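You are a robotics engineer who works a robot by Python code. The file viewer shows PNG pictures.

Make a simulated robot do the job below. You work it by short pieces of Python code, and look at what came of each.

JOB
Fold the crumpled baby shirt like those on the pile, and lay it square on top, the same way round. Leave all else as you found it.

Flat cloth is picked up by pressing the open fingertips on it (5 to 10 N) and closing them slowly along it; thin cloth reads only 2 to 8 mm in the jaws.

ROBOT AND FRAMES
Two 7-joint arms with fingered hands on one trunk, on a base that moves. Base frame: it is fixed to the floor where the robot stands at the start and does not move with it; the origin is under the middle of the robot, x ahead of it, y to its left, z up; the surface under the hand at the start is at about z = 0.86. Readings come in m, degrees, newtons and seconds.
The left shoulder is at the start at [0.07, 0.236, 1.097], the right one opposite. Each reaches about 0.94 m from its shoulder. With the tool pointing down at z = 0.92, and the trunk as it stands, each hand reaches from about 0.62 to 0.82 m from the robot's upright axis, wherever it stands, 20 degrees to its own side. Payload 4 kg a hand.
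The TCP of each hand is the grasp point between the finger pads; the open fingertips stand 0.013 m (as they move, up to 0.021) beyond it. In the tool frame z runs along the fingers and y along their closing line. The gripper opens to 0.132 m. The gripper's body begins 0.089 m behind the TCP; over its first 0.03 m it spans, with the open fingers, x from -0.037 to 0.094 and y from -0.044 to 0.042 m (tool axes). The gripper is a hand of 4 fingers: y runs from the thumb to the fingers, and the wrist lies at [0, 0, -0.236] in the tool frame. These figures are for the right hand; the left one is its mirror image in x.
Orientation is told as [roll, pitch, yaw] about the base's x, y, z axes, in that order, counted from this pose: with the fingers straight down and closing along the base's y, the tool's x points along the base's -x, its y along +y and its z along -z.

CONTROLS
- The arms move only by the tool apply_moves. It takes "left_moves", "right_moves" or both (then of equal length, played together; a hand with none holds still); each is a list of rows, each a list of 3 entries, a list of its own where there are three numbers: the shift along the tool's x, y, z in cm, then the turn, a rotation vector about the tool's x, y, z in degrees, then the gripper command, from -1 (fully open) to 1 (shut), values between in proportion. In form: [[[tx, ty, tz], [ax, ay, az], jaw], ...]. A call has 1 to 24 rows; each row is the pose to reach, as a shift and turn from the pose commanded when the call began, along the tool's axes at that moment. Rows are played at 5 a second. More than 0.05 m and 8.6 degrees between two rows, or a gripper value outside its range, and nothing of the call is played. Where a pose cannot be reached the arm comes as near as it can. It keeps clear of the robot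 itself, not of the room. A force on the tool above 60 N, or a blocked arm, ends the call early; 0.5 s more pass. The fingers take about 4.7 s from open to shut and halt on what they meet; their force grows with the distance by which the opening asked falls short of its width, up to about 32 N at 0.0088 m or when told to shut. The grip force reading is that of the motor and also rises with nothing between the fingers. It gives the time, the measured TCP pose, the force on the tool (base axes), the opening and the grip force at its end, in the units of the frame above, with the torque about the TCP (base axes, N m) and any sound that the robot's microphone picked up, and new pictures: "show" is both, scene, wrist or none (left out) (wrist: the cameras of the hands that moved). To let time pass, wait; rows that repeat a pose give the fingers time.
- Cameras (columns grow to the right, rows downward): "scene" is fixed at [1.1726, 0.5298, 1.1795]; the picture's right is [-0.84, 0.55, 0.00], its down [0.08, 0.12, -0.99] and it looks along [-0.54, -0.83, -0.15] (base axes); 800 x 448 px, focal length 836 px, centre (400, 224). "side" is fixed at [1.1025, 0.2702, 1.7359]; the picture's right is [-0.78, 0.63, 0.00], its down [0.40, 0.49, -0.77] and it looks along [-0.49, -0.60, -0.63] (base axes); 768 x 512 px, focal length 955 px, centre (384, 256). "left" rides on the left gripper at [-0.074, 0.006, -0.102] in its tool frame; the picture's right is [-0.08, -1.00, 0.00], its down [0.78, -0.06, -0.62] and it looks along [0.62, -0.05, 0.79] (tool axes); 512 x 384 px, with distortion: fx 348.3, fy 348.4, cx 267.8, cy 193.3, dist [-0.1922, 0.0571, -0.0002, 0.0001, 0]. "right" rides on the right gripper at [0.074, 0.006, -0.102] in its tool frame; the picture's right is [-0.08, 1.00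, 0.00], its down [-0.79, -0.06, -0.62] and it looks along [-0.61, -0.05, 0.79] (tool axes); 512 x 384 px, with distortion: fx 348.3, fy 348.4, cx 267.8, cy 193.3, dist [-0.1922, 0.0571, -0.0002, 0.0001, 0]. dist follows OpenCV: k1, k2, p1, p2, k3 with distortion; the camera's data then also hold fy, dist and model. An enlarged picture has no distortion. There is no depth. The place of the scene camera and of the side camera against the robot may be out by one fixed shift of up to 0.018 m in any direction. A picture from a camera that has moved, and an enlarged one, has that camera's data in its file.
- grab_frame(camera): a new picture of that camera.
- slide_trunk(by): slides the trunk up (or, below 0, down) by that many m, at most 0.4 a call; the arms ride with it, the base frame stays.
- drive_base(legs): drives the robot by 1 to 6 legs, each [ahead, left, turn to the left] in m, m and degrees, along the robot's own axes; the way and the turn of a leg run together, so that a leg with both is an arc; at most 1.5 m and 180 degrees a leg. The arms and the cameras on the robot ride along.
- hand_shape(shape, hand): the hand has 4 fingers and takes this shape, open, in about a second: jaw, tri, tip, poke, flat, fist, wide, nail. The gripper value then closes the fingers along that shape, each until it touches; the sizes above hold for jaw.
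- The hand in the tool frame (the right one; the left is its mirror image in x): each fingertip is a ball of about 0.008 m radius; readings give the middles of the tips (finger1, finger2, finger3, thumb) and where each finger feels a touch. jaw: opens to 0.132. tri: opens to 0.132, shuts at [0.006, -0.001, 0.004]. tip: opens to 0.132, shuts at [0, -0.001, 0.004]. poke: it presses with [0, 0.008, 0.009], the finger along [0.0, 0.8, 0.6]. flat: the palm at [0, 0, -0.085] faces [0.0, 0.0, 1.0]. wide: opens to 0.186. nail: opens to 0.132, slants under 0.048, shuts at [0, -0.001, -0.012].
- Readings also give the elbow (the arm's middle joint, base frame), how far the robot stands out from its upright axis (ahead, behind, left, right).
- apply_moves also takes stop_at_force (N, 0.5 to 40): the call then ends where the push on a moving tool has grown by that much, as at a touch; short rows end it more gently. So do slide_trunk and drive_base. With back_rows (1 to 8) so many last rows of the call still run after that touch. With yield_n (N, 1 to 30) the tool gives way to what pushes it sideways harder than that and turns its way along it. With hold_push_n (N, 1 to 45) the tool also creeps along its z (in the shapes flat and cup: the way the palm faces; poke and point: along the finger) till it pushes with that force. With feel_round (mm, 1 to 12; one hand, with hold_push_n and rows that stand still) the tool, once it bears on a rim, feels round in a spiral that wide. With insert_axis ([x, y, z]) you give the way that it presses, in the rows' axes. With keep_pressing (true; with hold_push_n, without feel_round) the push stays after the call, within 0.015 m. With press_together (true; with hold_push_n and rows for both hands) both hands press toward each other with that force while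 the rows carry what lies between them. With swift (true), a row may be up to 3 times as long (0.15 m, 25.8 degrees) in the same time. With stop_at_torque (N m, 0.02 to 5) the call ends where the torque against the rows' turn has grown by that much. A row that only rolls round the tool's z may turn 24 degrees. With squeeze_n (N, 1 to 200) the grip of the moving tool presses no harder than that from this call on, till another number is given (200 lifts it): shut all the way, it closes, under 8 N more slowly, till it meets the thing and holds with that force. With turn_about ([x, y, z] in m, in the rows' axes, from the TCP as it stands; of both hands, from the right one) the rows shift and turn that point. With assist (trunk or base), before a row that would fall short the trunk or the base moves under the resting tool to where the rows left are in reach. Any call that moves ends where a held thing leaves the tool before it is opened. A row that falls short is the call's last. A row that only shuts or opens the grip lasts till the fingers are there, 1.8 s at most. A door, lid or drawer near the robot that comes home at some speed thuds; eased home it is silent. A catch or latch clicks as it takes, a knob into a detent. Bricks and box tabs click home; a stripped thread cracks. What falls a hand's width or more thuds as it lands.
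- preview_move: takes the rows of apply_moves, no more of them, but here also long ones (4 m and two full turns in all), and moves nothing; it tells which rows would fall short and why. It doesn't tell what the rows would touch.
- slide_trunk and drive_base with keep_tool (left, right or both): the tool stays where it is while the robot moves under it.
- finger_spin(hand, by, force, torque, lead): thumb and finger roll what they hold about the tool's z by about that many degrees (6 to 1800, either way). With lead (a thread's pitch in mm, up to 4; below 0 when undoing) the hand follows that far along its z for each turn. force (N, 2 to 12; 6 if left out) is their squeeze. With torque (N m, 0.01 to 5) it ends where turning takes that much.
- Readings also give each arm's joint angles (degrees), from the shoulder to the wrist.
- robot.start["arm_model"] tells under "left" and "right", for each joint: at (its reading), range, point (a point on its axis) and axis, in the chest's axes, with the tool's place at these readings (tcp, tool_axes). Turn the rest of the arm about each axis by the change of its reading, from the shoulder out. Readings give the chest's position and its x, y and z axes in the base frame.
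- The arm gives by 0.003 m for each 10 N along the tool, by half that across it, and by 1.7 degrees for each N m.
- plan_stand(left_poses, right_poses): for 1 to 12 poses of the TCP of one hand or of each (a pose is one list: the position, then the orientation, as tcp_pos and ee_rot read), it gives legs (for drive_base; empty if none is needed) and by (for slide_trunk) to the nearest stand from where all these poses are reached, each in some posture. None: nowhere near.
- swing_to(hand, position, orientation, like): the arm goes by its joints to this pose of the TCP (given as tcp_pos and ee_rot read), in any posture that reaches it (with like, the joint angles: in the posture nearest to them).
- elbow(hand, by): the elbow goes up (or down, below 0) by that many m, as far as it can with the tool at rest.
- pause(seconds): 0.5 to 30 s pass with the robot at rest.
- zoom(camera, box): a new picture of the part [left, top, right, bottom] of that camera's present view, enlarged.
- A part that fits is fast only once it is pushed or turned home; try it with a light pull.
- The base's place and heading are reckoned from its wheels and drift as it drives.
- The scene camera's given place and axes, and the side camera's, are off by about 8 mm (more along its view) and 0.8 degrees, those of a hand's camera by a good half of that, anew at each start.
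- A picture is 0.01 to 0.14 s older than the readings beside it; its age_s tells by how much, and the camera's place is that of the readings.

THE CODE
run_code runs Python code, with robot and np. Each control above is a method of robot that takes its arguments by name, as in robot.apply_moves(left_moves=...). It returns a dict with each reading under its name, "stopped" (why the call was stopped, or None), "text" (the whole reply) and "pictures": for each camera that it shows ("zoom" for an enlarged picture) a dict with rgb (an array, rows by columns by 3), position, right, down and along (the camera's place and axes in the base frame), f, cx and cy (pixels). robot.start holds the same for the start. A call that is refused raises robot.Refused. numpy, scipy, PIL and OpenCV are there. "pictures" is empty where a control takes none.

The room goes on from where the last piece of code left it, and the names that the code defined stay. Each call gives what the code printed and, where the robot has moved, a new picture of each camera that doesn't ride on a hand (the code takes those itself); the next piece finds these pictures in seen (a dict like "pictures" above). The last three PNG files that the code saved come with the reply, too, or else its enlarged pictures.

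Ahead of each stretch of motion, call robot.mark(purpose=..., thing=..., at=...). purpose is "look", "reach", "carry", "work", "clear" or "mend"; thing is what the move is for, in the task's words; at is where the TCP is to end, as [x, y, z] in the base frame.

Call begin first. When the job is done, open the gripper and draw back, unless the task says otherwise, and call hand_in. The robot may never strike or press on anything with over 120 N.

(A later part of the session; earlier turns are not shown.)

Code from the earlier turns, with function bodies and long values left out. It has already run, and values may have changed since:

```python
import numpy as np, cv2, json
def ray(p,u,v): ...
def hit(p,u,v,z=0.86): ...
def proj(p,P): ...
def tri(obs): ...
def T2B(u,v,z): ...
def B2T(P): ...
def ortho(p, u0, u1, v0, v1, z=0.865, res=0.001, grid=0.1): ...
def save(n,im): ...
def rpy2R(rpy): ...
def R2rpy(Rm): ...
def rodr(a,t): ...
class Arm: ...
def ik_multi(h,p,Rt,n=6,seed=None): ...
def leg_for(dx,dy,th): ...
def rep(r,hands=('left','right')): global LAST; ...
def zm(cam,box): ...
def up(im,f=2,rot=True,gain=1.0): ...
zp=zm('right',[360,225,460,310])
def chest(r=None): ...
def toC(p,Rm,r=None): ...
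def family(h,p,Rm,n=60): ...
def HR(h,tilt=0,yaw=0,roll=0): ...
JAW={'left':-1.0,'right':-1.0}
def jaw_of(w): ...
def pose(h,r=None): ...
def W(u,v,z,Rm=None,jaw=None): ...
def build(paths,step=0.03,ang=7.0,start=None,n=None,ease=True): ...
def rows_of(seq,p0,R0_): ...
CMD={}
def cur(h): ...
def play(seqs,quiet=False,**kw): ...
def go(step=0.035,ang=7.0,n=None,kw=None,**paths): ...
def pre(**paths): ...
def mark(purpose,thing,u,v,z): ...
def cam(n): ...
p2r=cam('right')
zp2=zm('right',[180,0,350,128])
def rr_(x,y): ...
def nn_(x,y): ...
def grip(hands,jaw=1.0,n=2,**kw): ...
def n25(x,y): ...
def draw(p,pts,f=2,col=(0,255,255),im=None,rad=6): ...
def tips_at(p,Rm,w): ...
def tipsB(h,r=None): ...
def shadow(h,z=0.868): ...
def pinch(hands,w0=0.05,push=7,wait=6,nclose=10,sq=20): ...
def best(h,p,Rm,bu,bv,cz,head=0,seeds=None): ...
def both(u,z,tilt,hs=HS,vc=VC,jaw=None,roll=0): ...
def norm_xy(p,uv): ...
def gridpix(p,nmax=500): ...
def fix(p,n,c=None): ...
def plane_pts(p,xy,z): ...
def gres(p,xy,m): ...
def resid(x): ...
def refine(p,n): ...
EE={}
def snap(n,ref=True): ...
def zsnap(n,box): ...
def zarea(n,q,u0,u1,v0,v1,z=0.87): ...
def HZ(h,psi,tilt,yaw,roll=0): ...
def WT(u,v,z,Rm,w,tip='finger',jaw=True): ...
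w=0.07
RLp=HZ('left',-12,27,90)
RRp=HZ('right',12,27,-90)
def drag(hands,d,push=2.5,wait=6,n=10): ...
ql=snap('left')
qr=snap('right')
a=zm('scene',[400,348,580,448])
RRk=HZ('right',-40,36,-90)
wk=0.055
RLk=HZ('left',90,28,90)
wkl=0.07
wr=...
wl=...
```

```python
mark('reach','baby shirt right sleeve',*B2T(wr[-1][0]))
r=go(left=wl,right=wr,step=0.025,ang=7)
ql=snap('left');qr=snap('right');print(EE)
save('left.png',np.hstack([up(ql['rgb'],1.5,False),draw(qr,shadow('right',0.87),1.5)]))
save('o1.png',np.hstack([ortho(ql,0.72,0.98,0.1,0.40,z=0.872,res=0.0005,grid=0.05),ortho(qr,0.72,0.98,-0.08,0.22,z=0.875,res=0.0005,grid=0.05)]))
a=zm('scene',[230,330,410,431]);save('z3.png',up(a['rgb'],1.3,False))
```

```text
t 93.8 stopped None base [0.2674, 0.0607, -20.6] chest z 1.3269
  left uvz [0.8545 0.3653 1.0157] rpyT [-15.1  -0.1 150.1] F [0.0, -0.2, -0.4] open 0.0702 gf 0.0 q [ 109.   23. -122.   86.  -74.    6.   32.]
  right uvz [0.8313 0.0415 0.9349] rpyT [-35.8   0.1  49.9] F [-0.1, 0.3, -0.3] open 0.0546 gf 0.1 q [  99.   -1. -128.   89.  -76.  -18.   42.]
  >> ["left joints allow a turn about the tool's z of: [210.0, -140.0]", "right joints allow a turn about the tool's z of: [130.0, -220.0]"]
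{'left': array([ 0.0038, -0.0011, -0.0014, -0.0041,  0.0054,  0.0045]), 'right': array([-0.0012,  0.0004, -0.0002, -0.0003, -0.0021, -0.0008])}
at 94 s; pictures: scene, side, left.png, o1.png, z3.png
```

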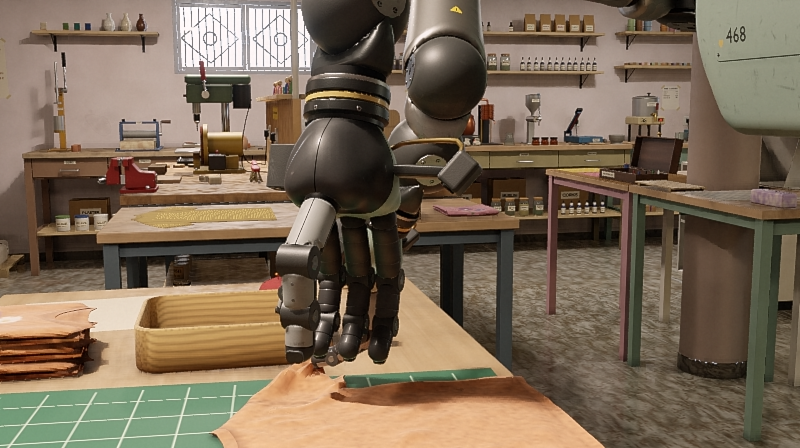

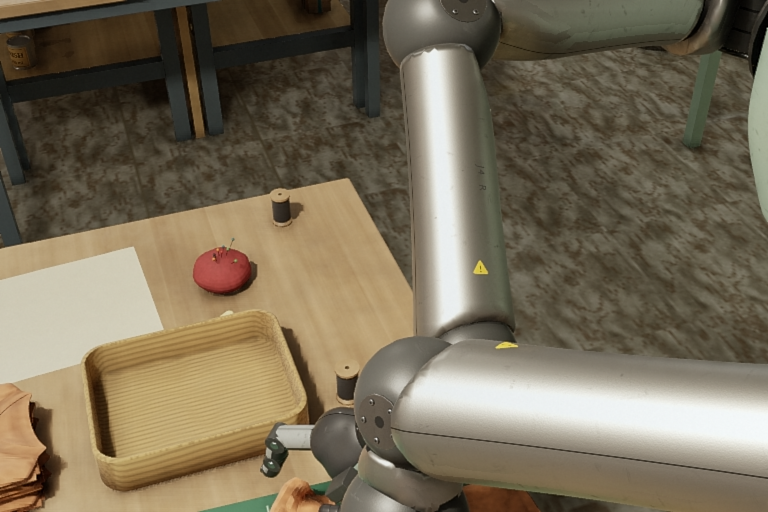

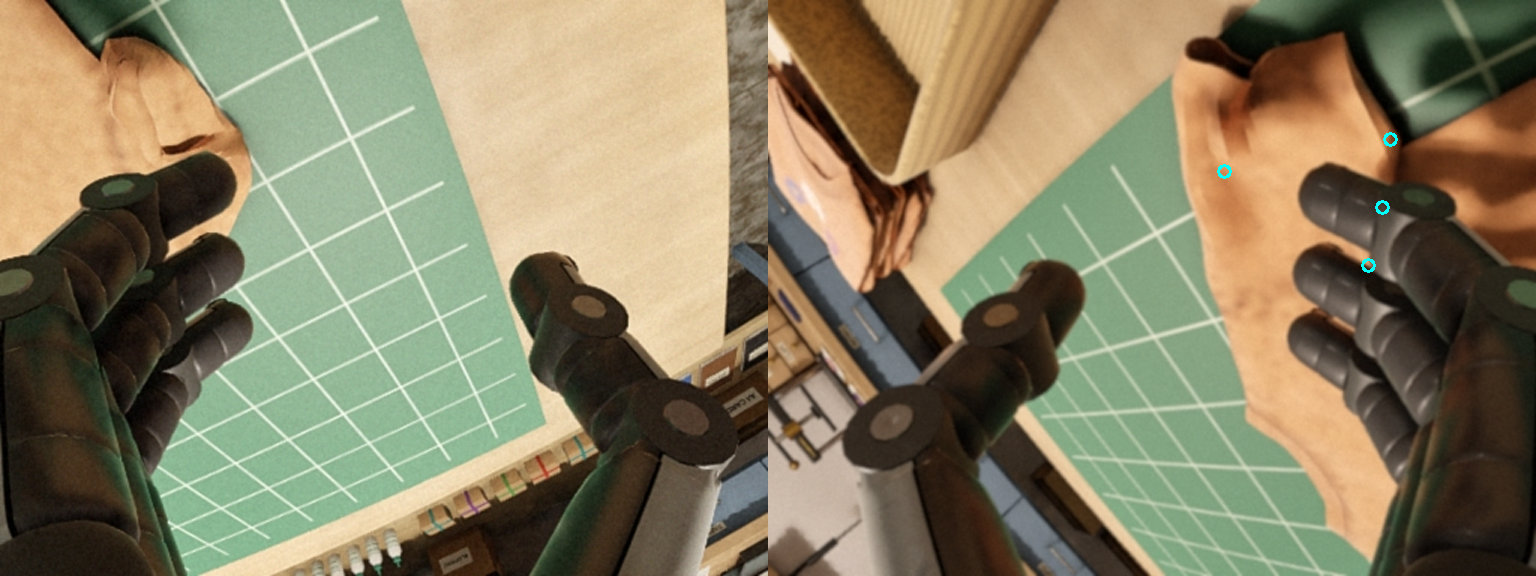

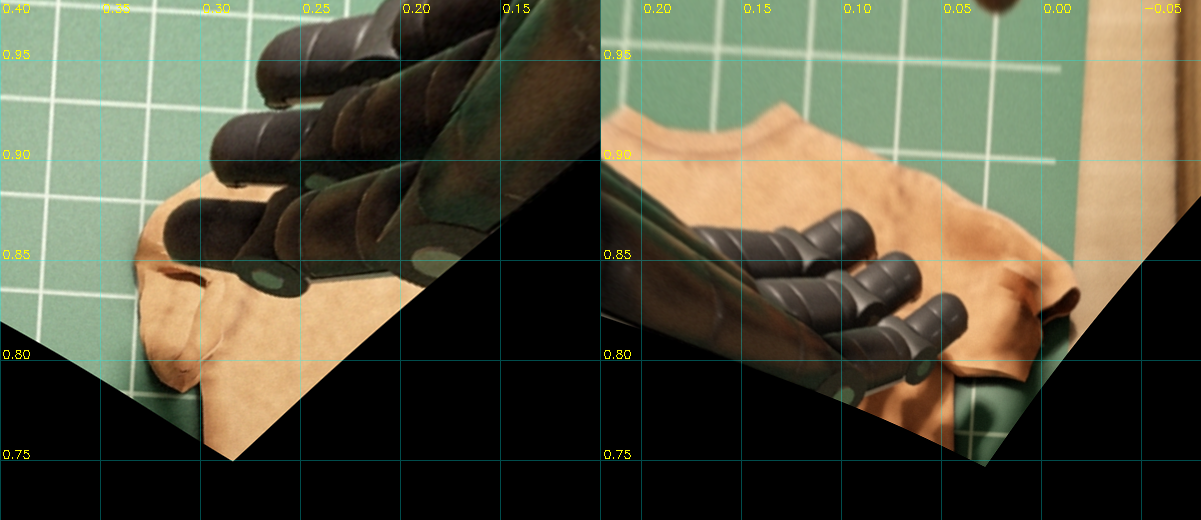

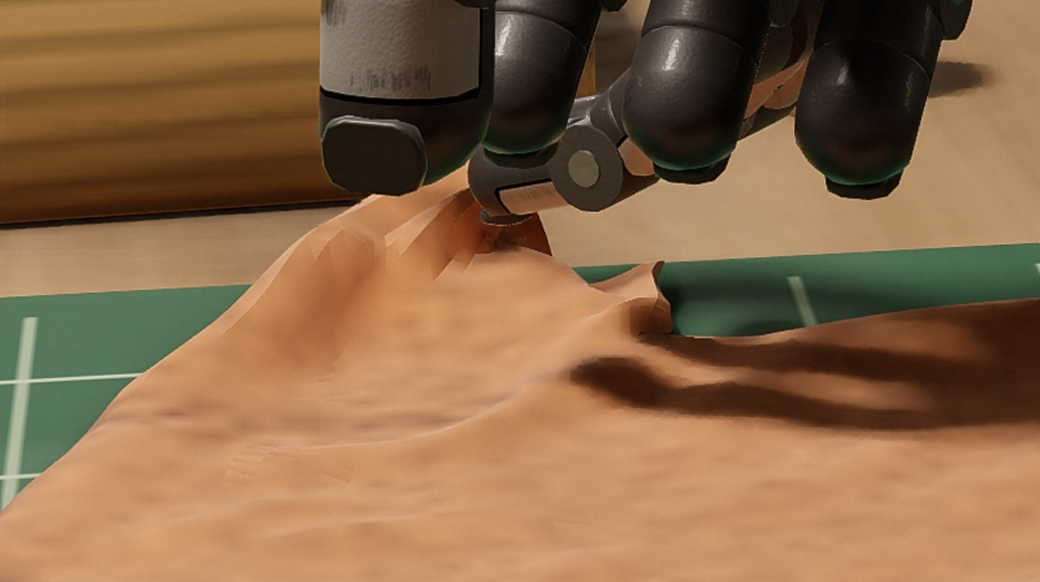

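```python
mark('work','baby shirt right sleeve',*B2T(WT(0.862,-0.012,0.879,RRk,wk)[0]))
r=go(right=[WT(0.812,0.054,0.882,RRk,wk),WT(0.825,0.037,0.879,RRk,wk),WT(0.862,-0.012,0.879,RRk,wk)],step=0.011)
RLk=HZ('left',90,20,90);wkl=0.08
wl=[WT(0.825,0.285,0.94,HZ('left',82,18,90),wkl),WT(0.822,0.27,0.895,RLk,wkl)]
wr=[WT(0.86,-0.012,0.93,HZ('right',-40,30,-90),wk),W(0.78,0.02,1.04,HZ('right',-70,15,-90),jaw_of(0.07))]
pre(left=wl+[WT(0.822,0.27,0.878,RLk,wkl),WT(0.822,0.378,0.878,RLk,wkl)],right=wr+wr[-1:]*2)
mark('reach','baby shirt left sleeve',*B2T(wl[-1][0]))
r=go(left=wl,right=wr,step=0.025,ang=7)
ql=snap('left');qr=snap('right');print(EE)
save('left.png',np.hstack([draw(ql,shadow('left',0.87),1.5),up(qr['rgb'],1.5,False)]))
save('o1.png',np.hstack([ortho(ql,0.72,0.98,0.1,0.40,z=0.872,res=0.0005,grid=0.05),ortho(qr,0.72,0.98,-0.08,0.22,z=0.875,res=0.0005,grid=0.05)]))
a=zm('scene',[230,330,410,431]);save('z3.png',up(a['rgb'],1.3,False))
```

```text
t 96.6 stopped None base [0.2674, 0.0607, -20.6] chest z 1.3258
  right uvz [ 0.8821 -0.0286  0.904 ] rpyT [-36.2  -0.1  49.9] F [-0.1, 0.2, 0.1] open 0.0546 gf 0.1 q [  95.    7. -130.   82.  -68.  -23.   28.]
  >> ["right joints allow a turn about the tool's z of: [160.0, -210.0]"]
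preview: every row is in reach
left fingertips at the last pose, as now bent (base frame): [[0.881, 0.086, 0.88], [0.903, 0.079, 0.88], [0.925, 0.071, 0.88], [0.931, 0.156, 0.911]]
right fingertips at the last pose, as now bent (base frame): [[0.716, -0.215, 1.026], [0.739, -0.215, 1.026], [0.762, -0.216, 1.026], [0.739, -0.285, 1.047]]
t 100.1 stopped None base [0.2674, 0.0607, -20.6] chest z 1.3268
  left uvz [0.8222 0.3139 0.9165] rpyT [-19.7  -0.3 180. ] F [0.2, 0.3, -0.3] open 0.0774 gf 0.0 q [  97.    7. -127.   73.  -75.    9.   65.]
  right uvz [0.7796 0.0194 1.0404] rpyT [-15.1   0.1  20. ] F [-0.1, -0.2, 0.0] open 0.0687 gf 0.0 q [ 116.   11. -123.   97.  -73.   15.   60.]
  >> ["left joints allow a turn about the tool's z of: [240.0, -110.0]", "right joints allow a turn about the tool's z of: [110.0, -240.0]"]
{'left': array([ 0.0045, -0.0003, -0.0005, -0.006 ,  0.0047,  0.0023]), 'right': array([-0.0003,  0.0004,  0.0004, -0.0026,  0.0004,  0.0011])}
at 100 s; pictures: scene, side, left.png, o1.png, z3.png
```

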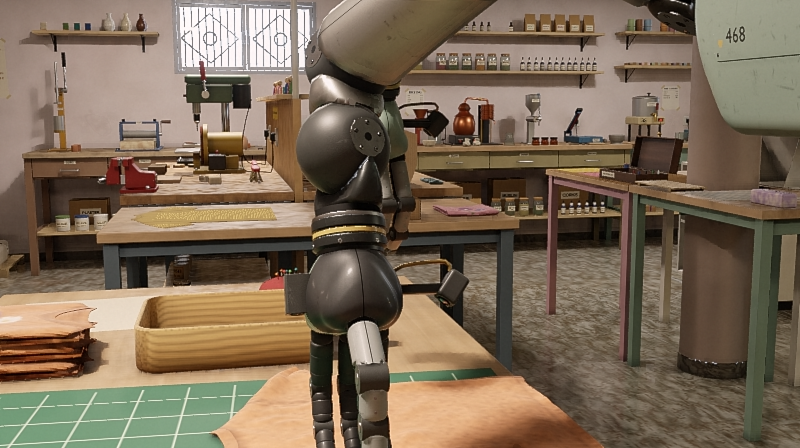

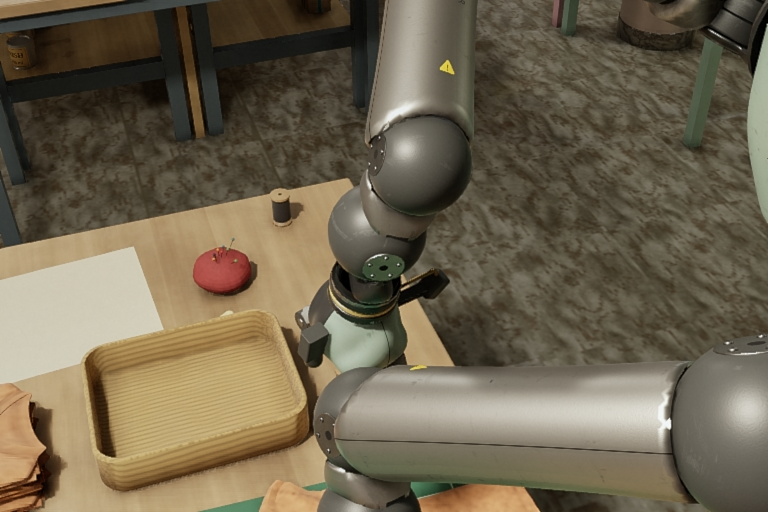

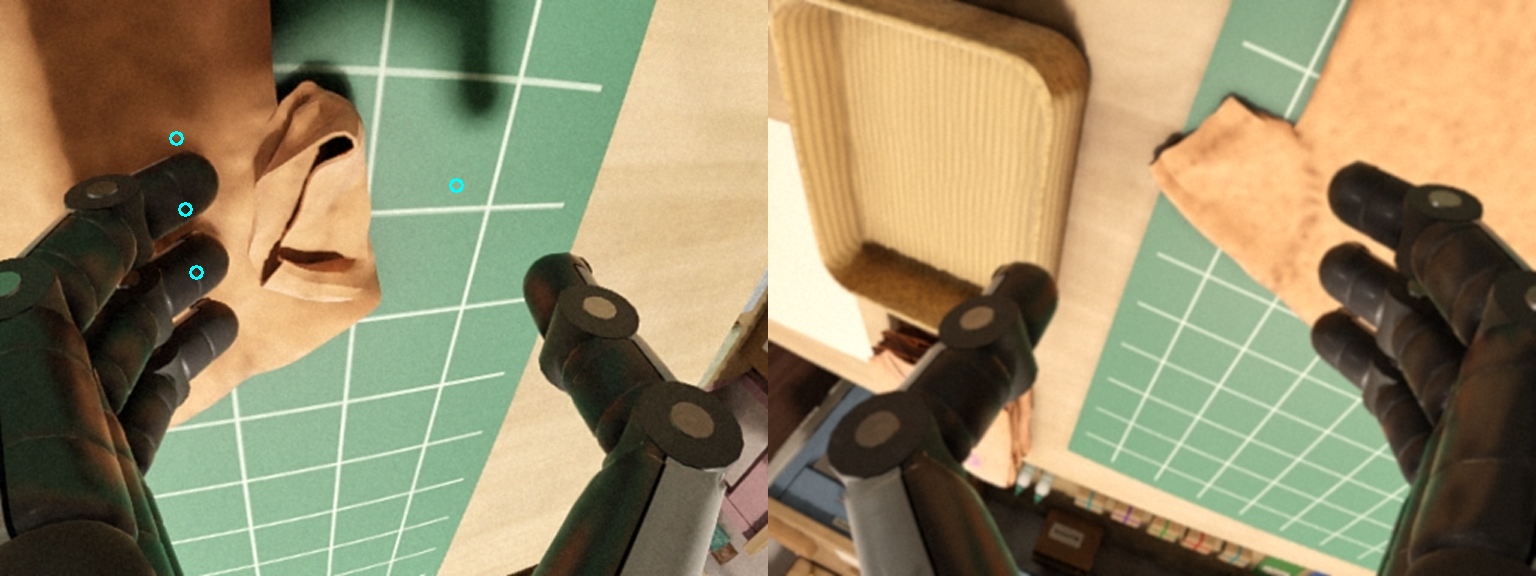

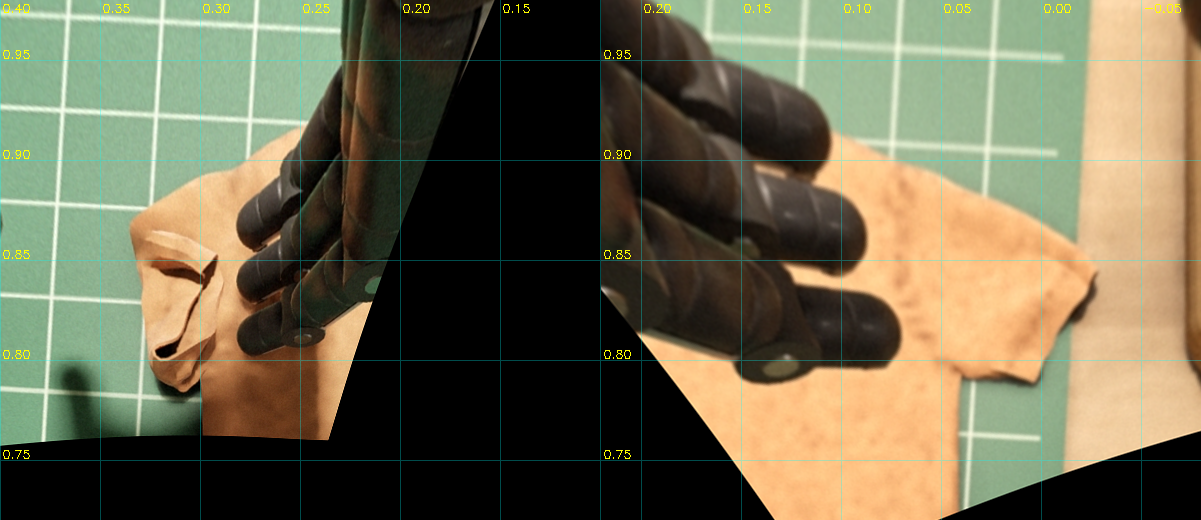

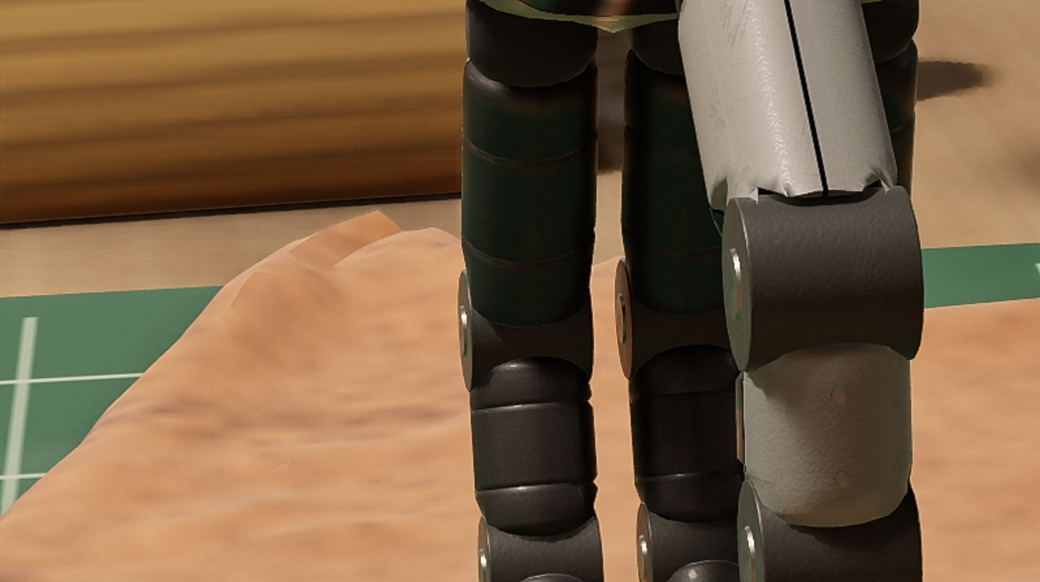

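```python
sl=[WT(0.826,0.274,0.880,RLk,wkl),WT(0.826,0.29,0.8775,RLk,wkl),WT(0.825,0.315,0.879,RLk,wkl),WT(0.824,0.345,0.884,RLk,wkl),WT(0.822,0.385,0.880,RLk,wkl)]
mark('work','baby shirt left sleeve',*B2T(sl[-1][0]))
r=go(left=sl,step=0.009)
ql=snap('left');save('left.png',up(ql['rgb'],2,False))
```

```text
t 104.0 stopped None base [0.2674, 0.0607, -20.6] chest z 1.3262
  left uvz [0.8216 0.4287 0.9011] rpyT [-20.    0.3 179.9] F [0.1, 0.3, -0.3] open 0.0774 gf 0.0 q [  98.   21. -132.   80.  -70.    4.   59.]
  >> ["left joints allow a turn about the tool's z of: [230.0, -120.0]"]
at 104 s; pictures: scene, side, left.png
```

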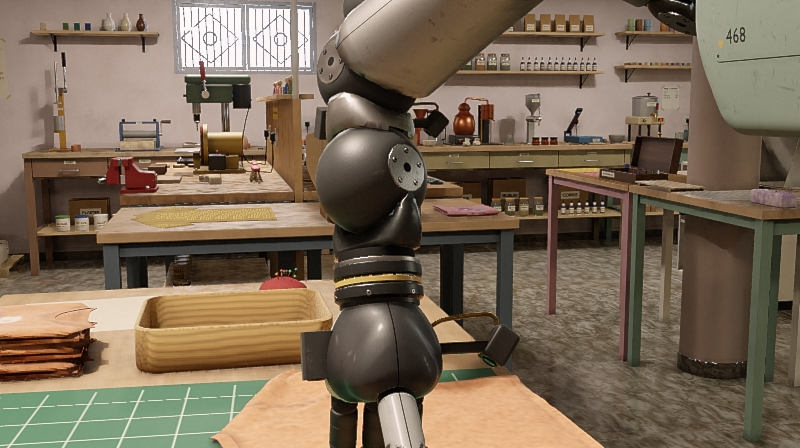

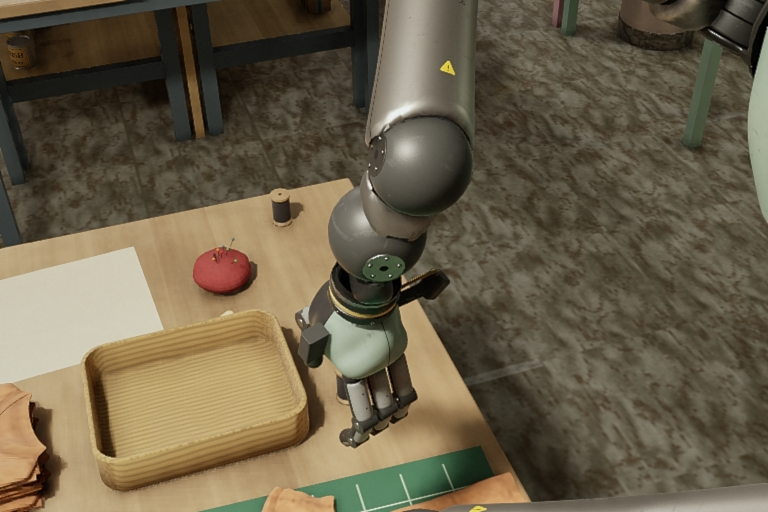

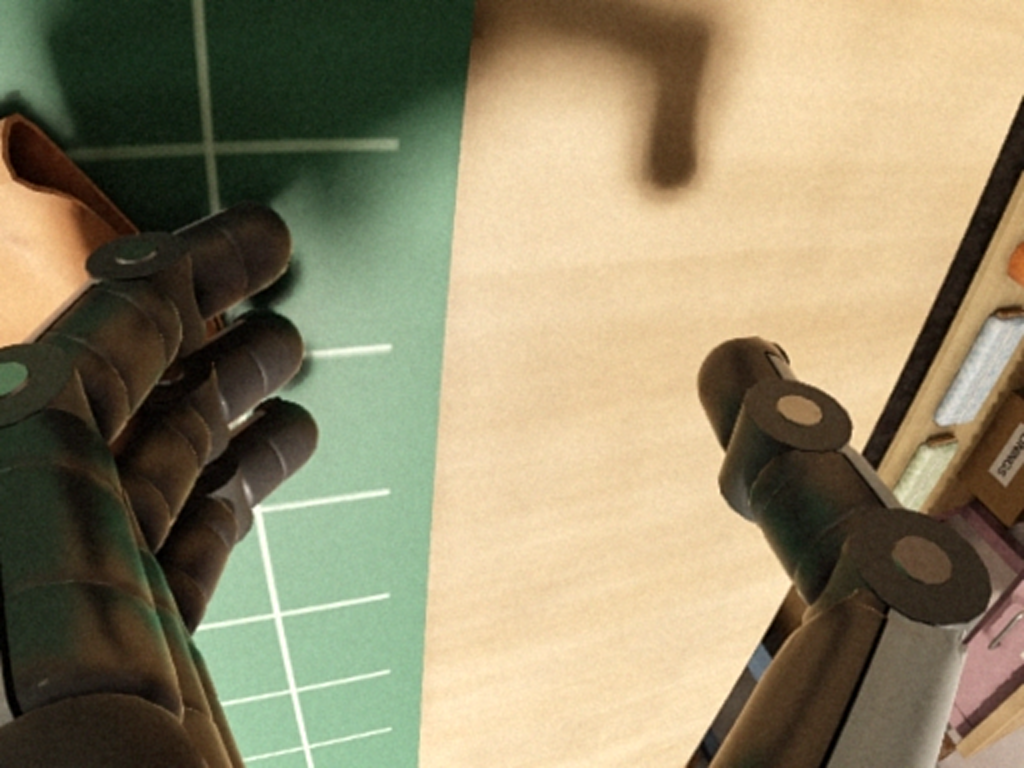

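```python
wl=[W(0.822,0.42,0.95,HZ('left',90,12,90),jaw_of(0.08)),W(0.815,0.37,1.02,HR('left',-12,180),jaw_of(0.07))]
wr=[W(0.72,0.10,1.07,HR('right',-8,-172),jaw_of(0.10)),W(0.655,0.17,1.08,HR('right',-18,-180),jaw_of(0.11))]
pre(left=wl,right=wr)
mark('reach','baby shirt left side',0.655,0.17,1.08)
r=go(left=wl,right=wr,step=0.025,ang=6)
ql=snap('left');qr=snap('right');print(EE)
save('left.png',np.hstack([up(ql['rgb'],1.5,True),up(qr['rgb'],1.5,True)]))
save('o1.png',ortho(qr,0.55,0.97,-0.05,0.41,z=0.869,res=0.0004,grid=0.05))
save('o2.png',ortho(ql,0.74,0.97,0.15,0.42,z=0.869,res=0.0004,grid=0.05))
```

```text
preview: every row is in reach
left fingertips at the last pose, as now bent (base frame): [[0.854, 0.032, 1.02], [0.875, 0.023, 1.015], [0.896, 0.017, 1.01], [0.908, 0.114, 1.016]]
right fingertips at the last pose, as now bent (base frame): [[0.666, -0.016, 1.082], [0.686, -0.023, 1.075], [0.707, -0.032, 1.068], [0.657, -0.105, 1.077]]
t 106.5 stopped None base [0.2674, 0.0607, -20.6] chest z 1.326
  left uvz [0.8155 0.3698 1.0202] rpyT [  -0.3  -11.9 -179.8] F [-0.2, 0.4, 0.0] open 0.0699 gf 0.1 q [ 109.   24. -126.   75.  -76.   32.   48.]
  right uvz [0.6553 0.1709 1.0799] rpyT [ 0.3 18.   0.2] F [0.0, -0.1, -0.2] open 0.105 gf 0.0 q [ 115.    5. -111.   96.  -68.   40.   90.]
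  >> ["left joints allow a turn about the tool's z of: [230.0, -120.0]", "right joints allow a turn about the tool's z of: [80.0, -290.0]"]
{'left': array([ 0.0043, -0.0003, -0.0009, -0.0043,  0.0017,  0.0018]), 'right': array([-0.0002,  0.0033,  0.0007, -0.0001,  0.0001,  0.0019])}
at 106 s; pictures: scene, side, left.png, o1.png, o2.png
```

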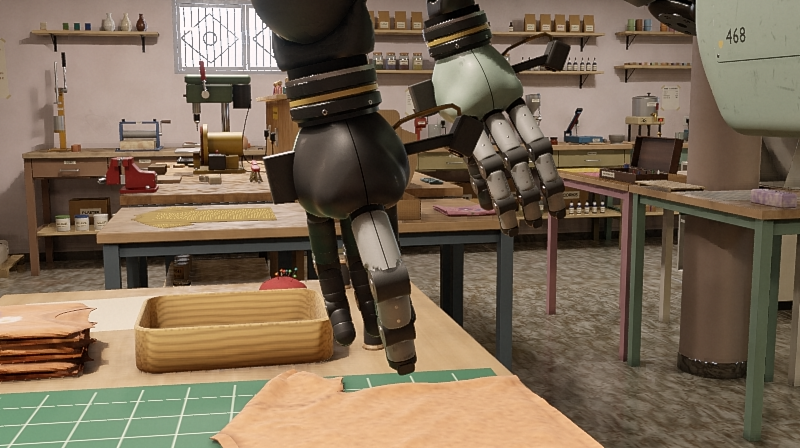

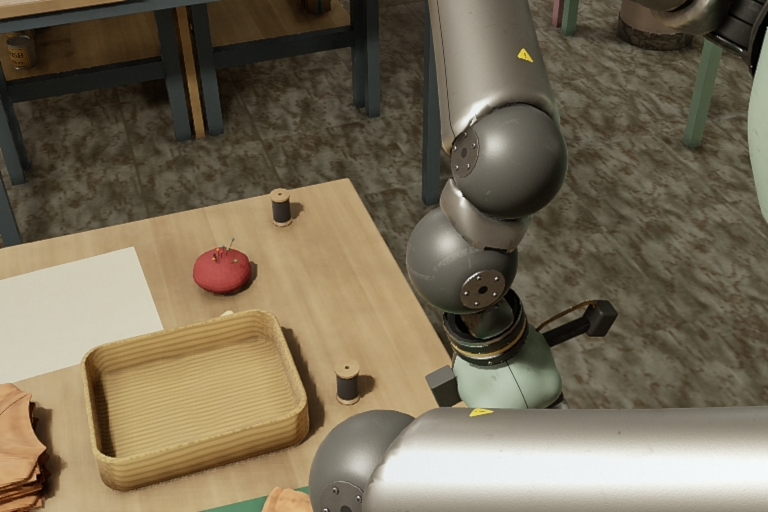

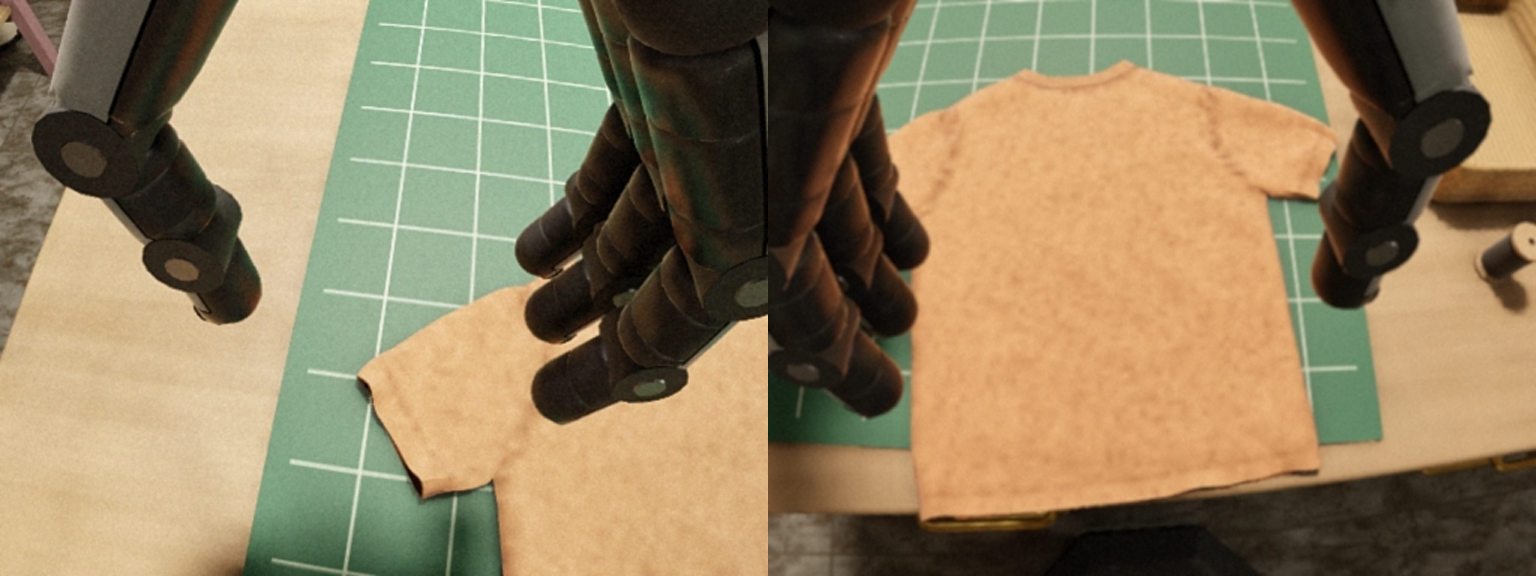

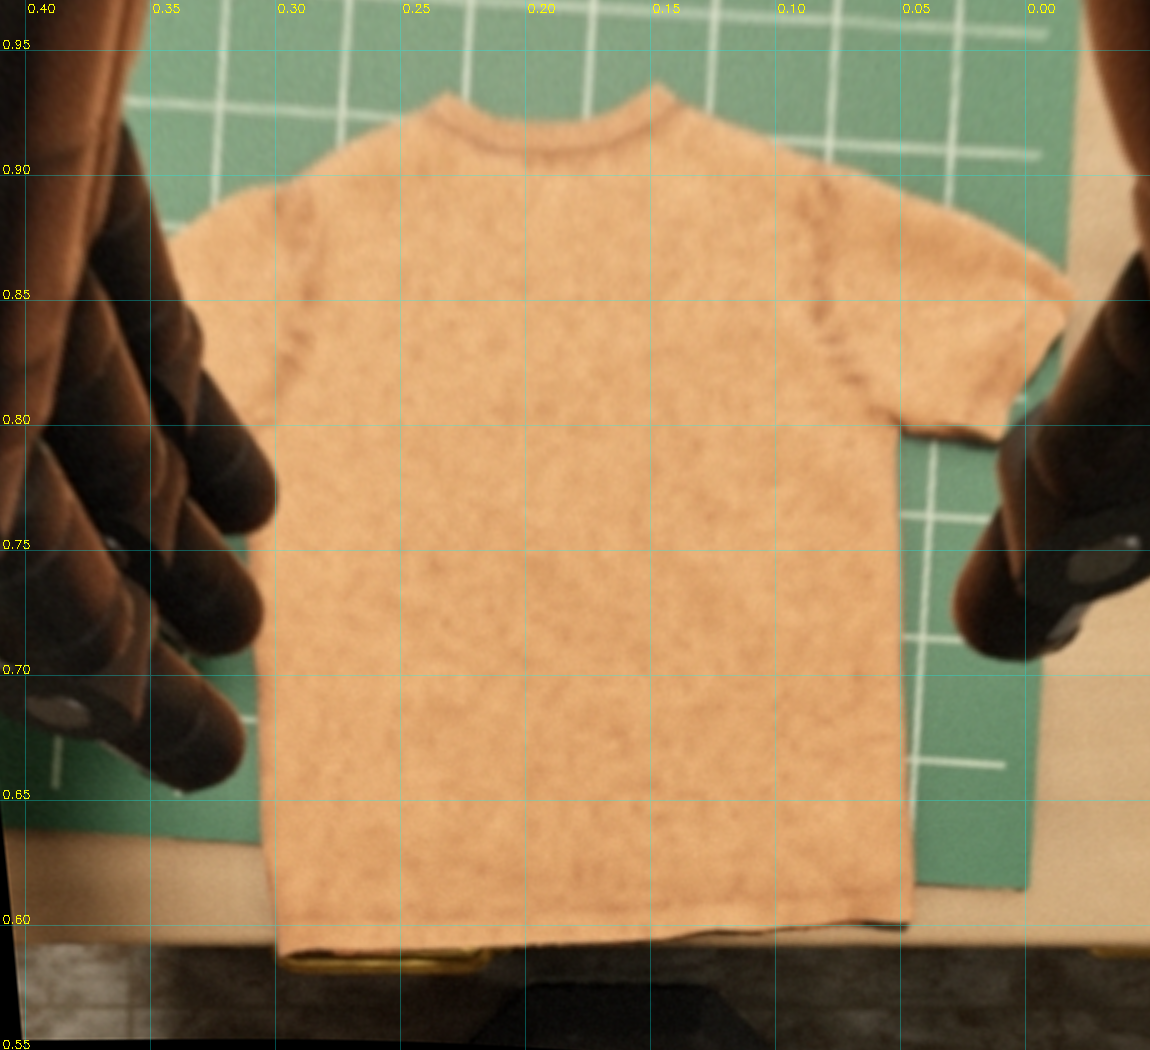

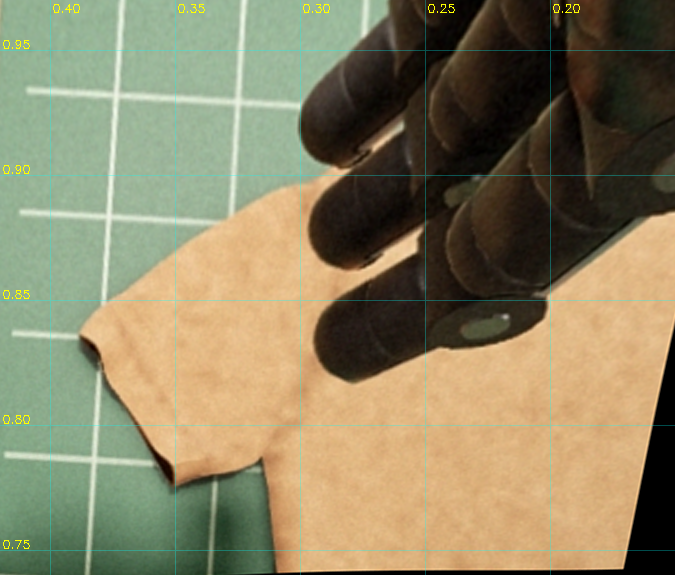

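```python
zpF=fix(zp,'right');_,e2=refine(p2r,'right');zp2F=fix(fix(zp2,'right'),'right',e2)
for nm,a,b in (('neckL',(324,590),(341,630)),('neckR',(678,531),(787,545)),('apex',(530,424),(555,335)),('flower',(518,289),(476,60)),('shR',(790,455),(912,395)),('hemR',(802,497),(920,443))):
    X,e=tri([(zpF,*rr_(*a)),(zp2F,*nn_(*b))]);print(nm,B2T(X),np.round(e,4))
save('o1.png',np.hstack([ortho(zp2F,1.03,1.27,-0.27,-0.05,z=0.928,res=0.0003,grid=0.02),ortho(zpF,1.03,1.27,-0.27,-0.05,z=0.928,res=0.0003,grid=0.02)]))
a=zm('scene',[0,295,110,390]);save('z1.png',up(np.clip(255*(a['rgb'][:,130:670]/255.)**0.7,0,255).astype(np.uint8),2.4,False))
b=zm('side',[0,380,90,512]);save('z2.png',up(np.clip(255*(b['rgb'][:,100:600]/255.)**0.7,0,255).astype(np.uint8),2,False))
```

```text
neckL [ 1.0751 -0.1257  0.9081] [0.0017 0.0017]
neckR [ 1.0848 -0.2109  0.9102] [0.0019 0.0019]
apex [ 1.1271 -0.1692  0.9129] [0.0013 0.0013]
flower [ 1.1822 -0.1573  0.9138] [0.0015 0.0015]
shR [ 1.1119 -0.2357  0.9095] [0.0015 0.0015]
hemR [ 1.1056 -0.2376  0.9012] [0.001 0.001]
at 106 s; pictures: o1.png, z1.png, z2.png
```

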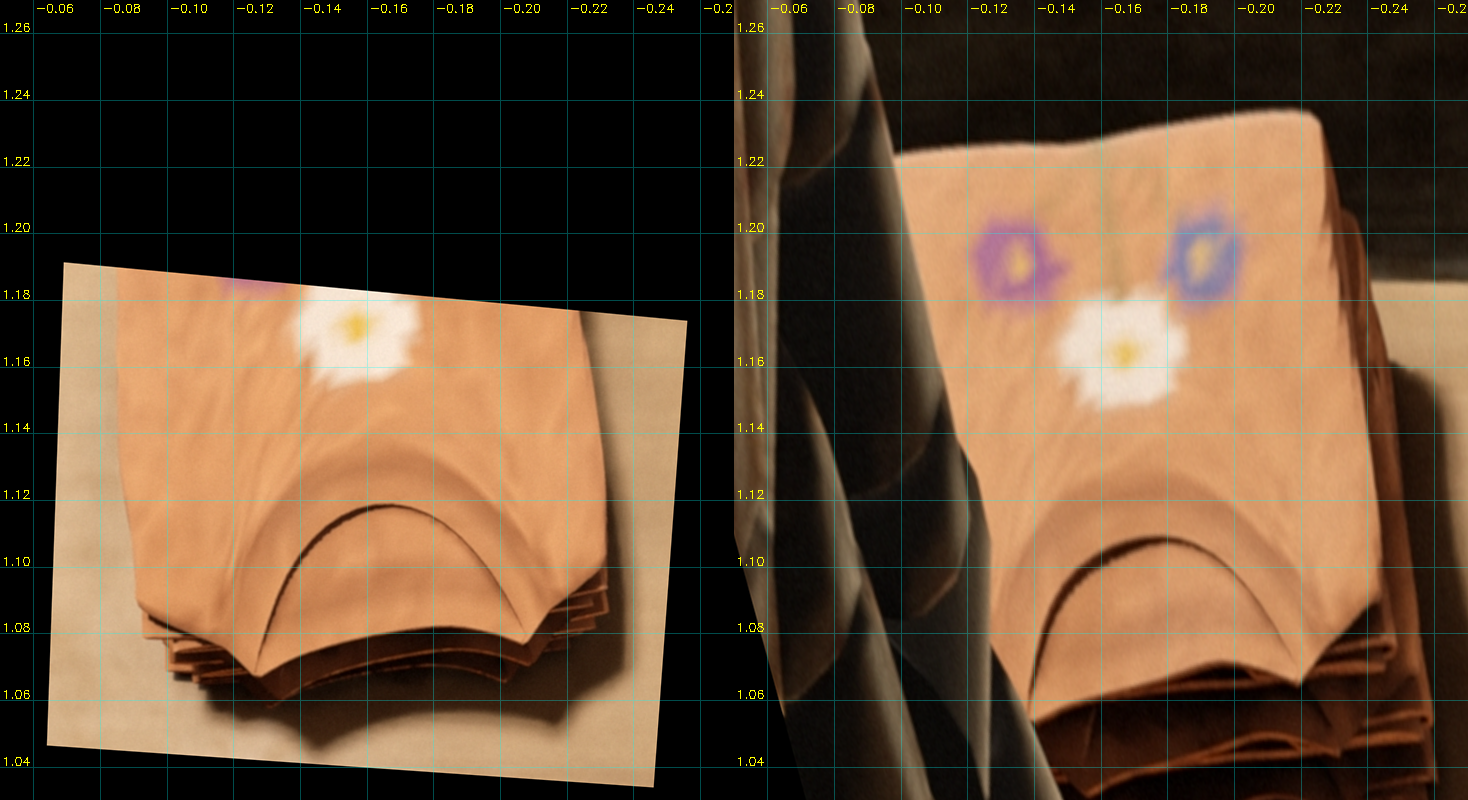

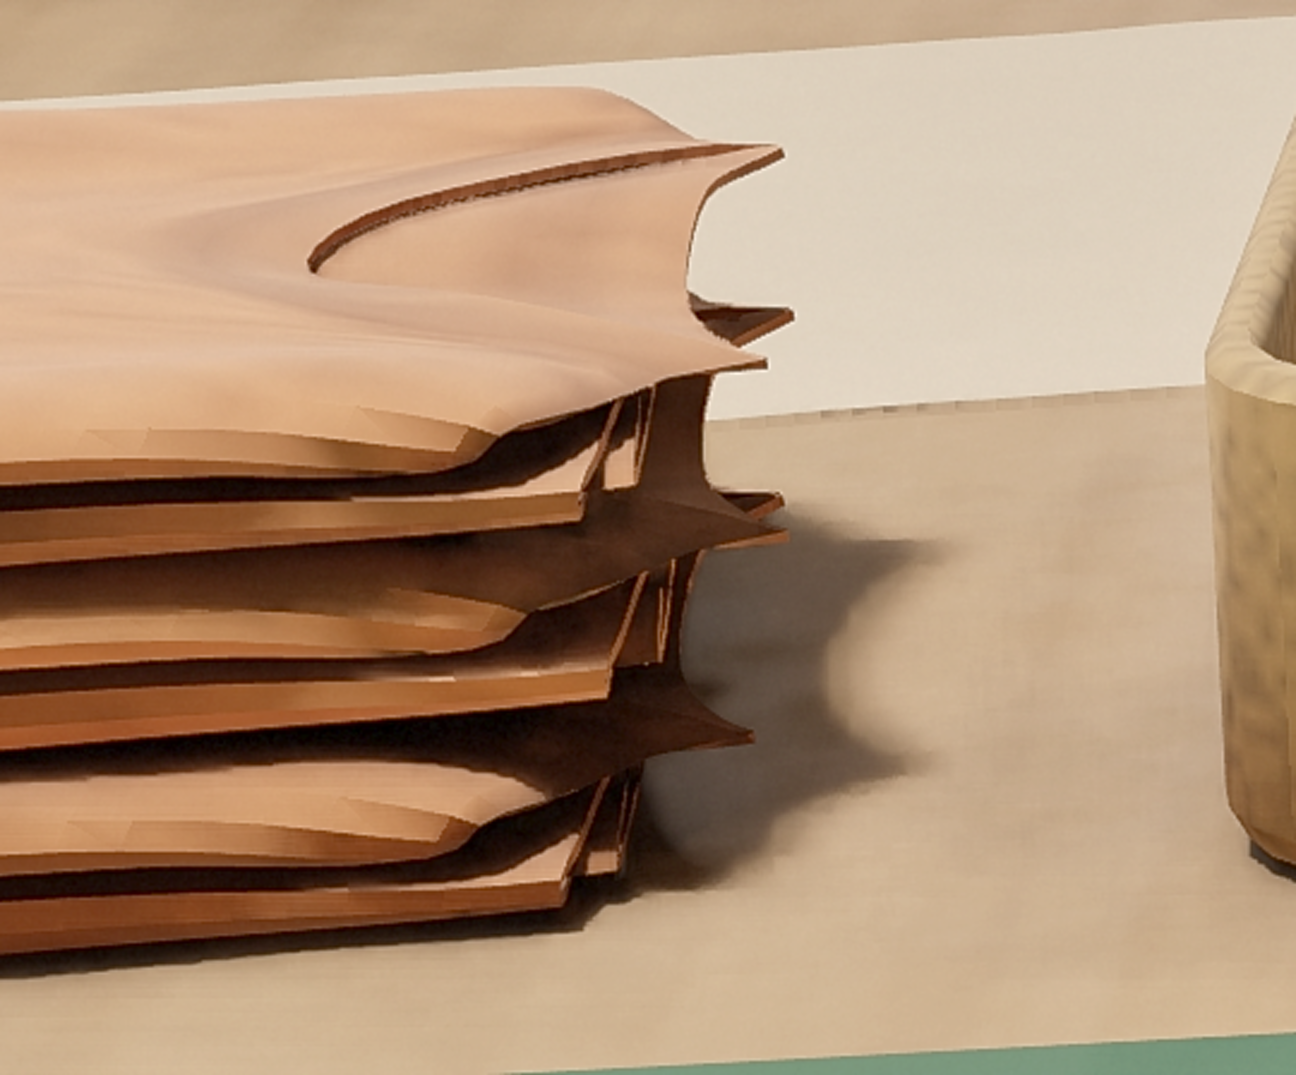

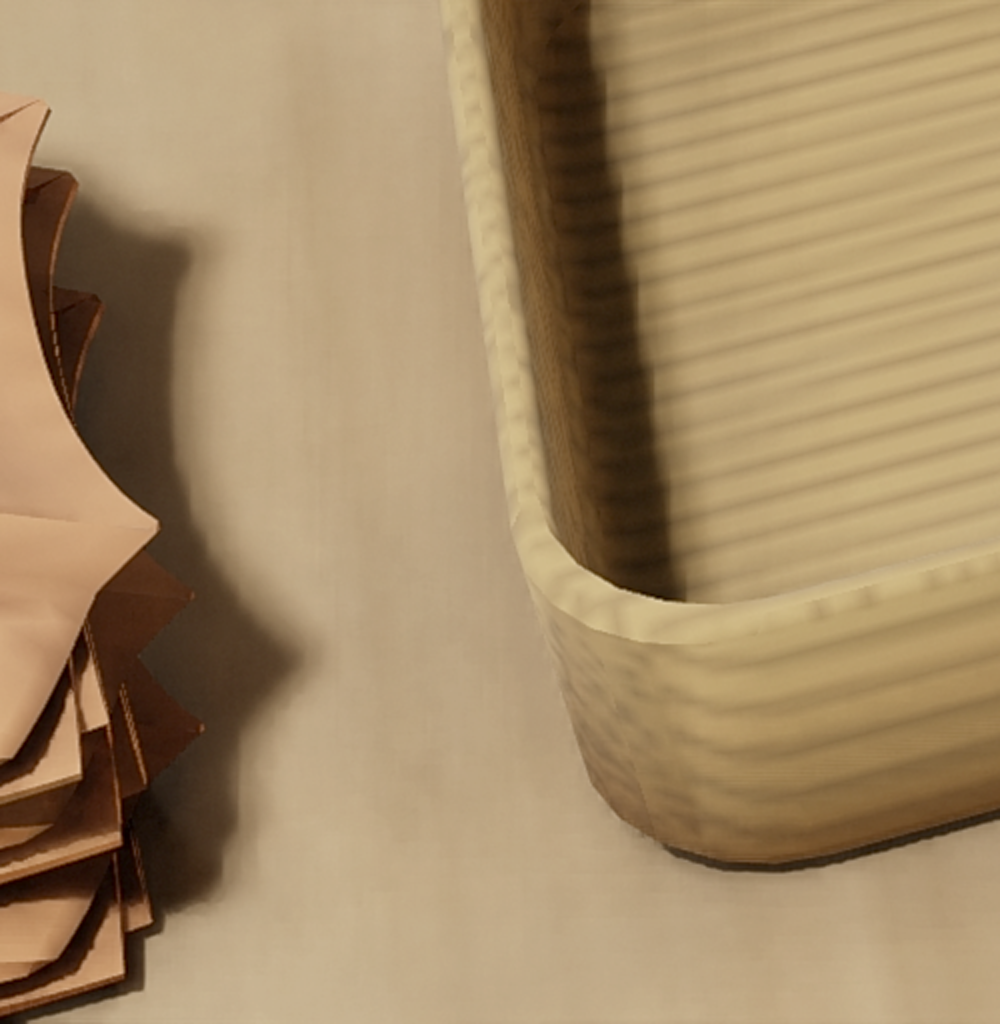

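```python
def mount(n): return fix(cam(n),n)
wp=0.032
psiL=31.7;nL=np.array([-np.sin(np.radians(psiL)),np.cos(np.radians(psiL))])
eL=np.array([0.8207,0.3786]);gL=eL+nL*(0.0115-0.0245)
gR=np.array([0.645,0.305+0.0115-0.0245])
RL1=HR('left',0,180+psiL);RR1=HR('right',0,-180+2.85)
wl=[W(gL[0]-0.003,gL[1],0.96,HR('left',-4,200),jaw_of(0.045)),W(*gL,0.905,RL1,jaw_of(wp))]
wr=[W(0.648,0.265,0.99,HR('right',-6,-178),jaw_of(0.06)),W(*gR,0.905,RR1,jaw_of(wp))]
pre(left=wl+[W(*gL,0.873,RL1),W(0.838,0.262,0.945,HR('left',0,183,5)),W(0.843,0.167,0.888,HR('left',0,154,8))],right=wr+[W(*gR,0.873,RR1),W(0.645,0.252,0.9,HR('right',0,-177,10)),W(0.646,0.227,0.889,HR('right',0,-177,20))])
mark('reach','baby shirt left side',*gR,0.875)
r=go(left=wl,right=wr,step=0.02,ang=6,n=16)
ml=mount('left');mr=mount('right')
def ocheck(m,h,c,half=0.07,z=0.868):
    u0,u1,v0,v1=c[0]-half,c[0]+half,c[1]-half,c[1]+half;res=0.0002
    im=ortho(m,u0,u1,v0,v1,z=z,res=res,grid=0.01)
    for t in B2T(tipsB(h)): cv2.circle(im,(int((v1-t[1])/res),int((u1-t[0])/res)),int(0.008/res),(0,255,255),2)
    return im
save('o1.png',np.hstack([ocheck(ml,'left',gL),ocheck(mr,'right',gR)]))
save('left.png',np.hstack([up(ml['rgb'],1.5,True),up(mr['rgb'],1.5,True)]))
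```

```text
preview: every row is in reach
left fingertips at the last pose, as now bent (base frame): [[0.802, -0.145, 0.879], [0.818, -0.161, 0.878], [0.834, -0.177, 0.875], [0.88, -0.101, 0.889]]
right fingertips at the last pose, as now bent (base frame): [[0.68, 0.055, 0.904], [0.702, 0.049, 0.904], [0.723, 0.042, 0.905], [0.667, -0.066, 0.863]]
t 110.9 stopped None base [0.2674, 0.0607, -20.6] chest z 1.326
  left uvz [0.8266 0.367  0.9056] rpyT [   0.1   -0.1 -148.3] F [0.0, 0.0, -0.1] open 0.0342 gf 0.0 q [  96.   30. -120.   82.  -63.    8.   85.]
  right uvz [0.6456 0.2905 0.905 ] rpyT [-0.3  0.3  2.9] F [-0.2, 0.1, -0.5] open 0.0306 gf 0.0 q [  97.  -17. -118.   84.  -61.    9.   99.]
  >> ["left joints allow a turn about the tool's z of: [270.0, -100.0]", "right joints allow a turn about the tool's z of: [80.0, -70.0]"]
Traceback (most recent call last):
  File "code50", line 19, in <module>
    save('o1.png',np.hstack([ocheck(ml,'left',gL),ocheck(mr,'right',gR)]))
                  ~~~~~~~~~^^^^^^^^^^^^^^^^^^^^^^^^^^^^^^^^^^^^^^^^^^^^^^
ValueError: all the input array dimensions except for the concatenation axis must match exactly, but along dimension 0, the array at index 0 has size 700 and the array at index 1 has size 701
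at 111 s; pictures: scene, side
```

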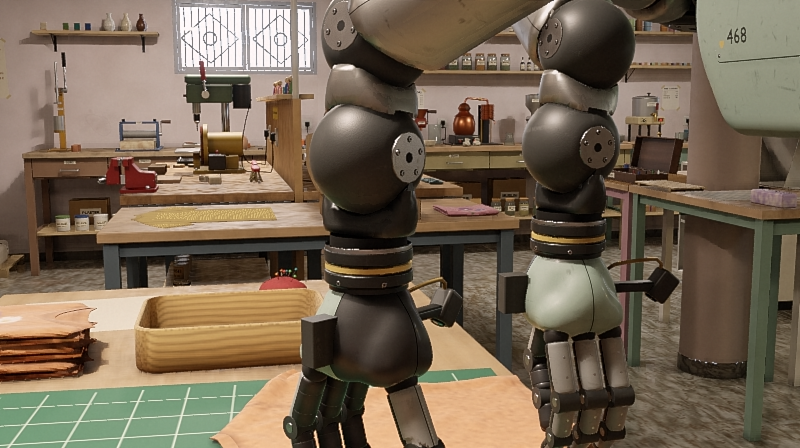

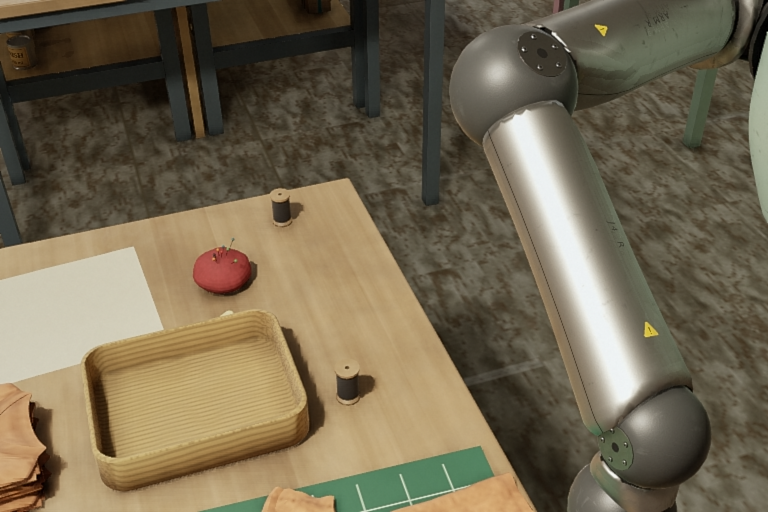

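```python
def hs(*ims):
    H=max(i.shape[0] for i in ims);return np.hstack([np.pad(i,((0,H-i.shape[0]),(0,6),(0,0))) for i in ims])
save('o1.png',hs(ocheck(ml,'left',gL),ocheck(mr,'right',gR)))
save('left.png',hs(up(ml['rgb'],1.5,True),up(mr['rgb'],1.5,True)))
```

```text
at 111 s; pictures: o1.png, left.png
```

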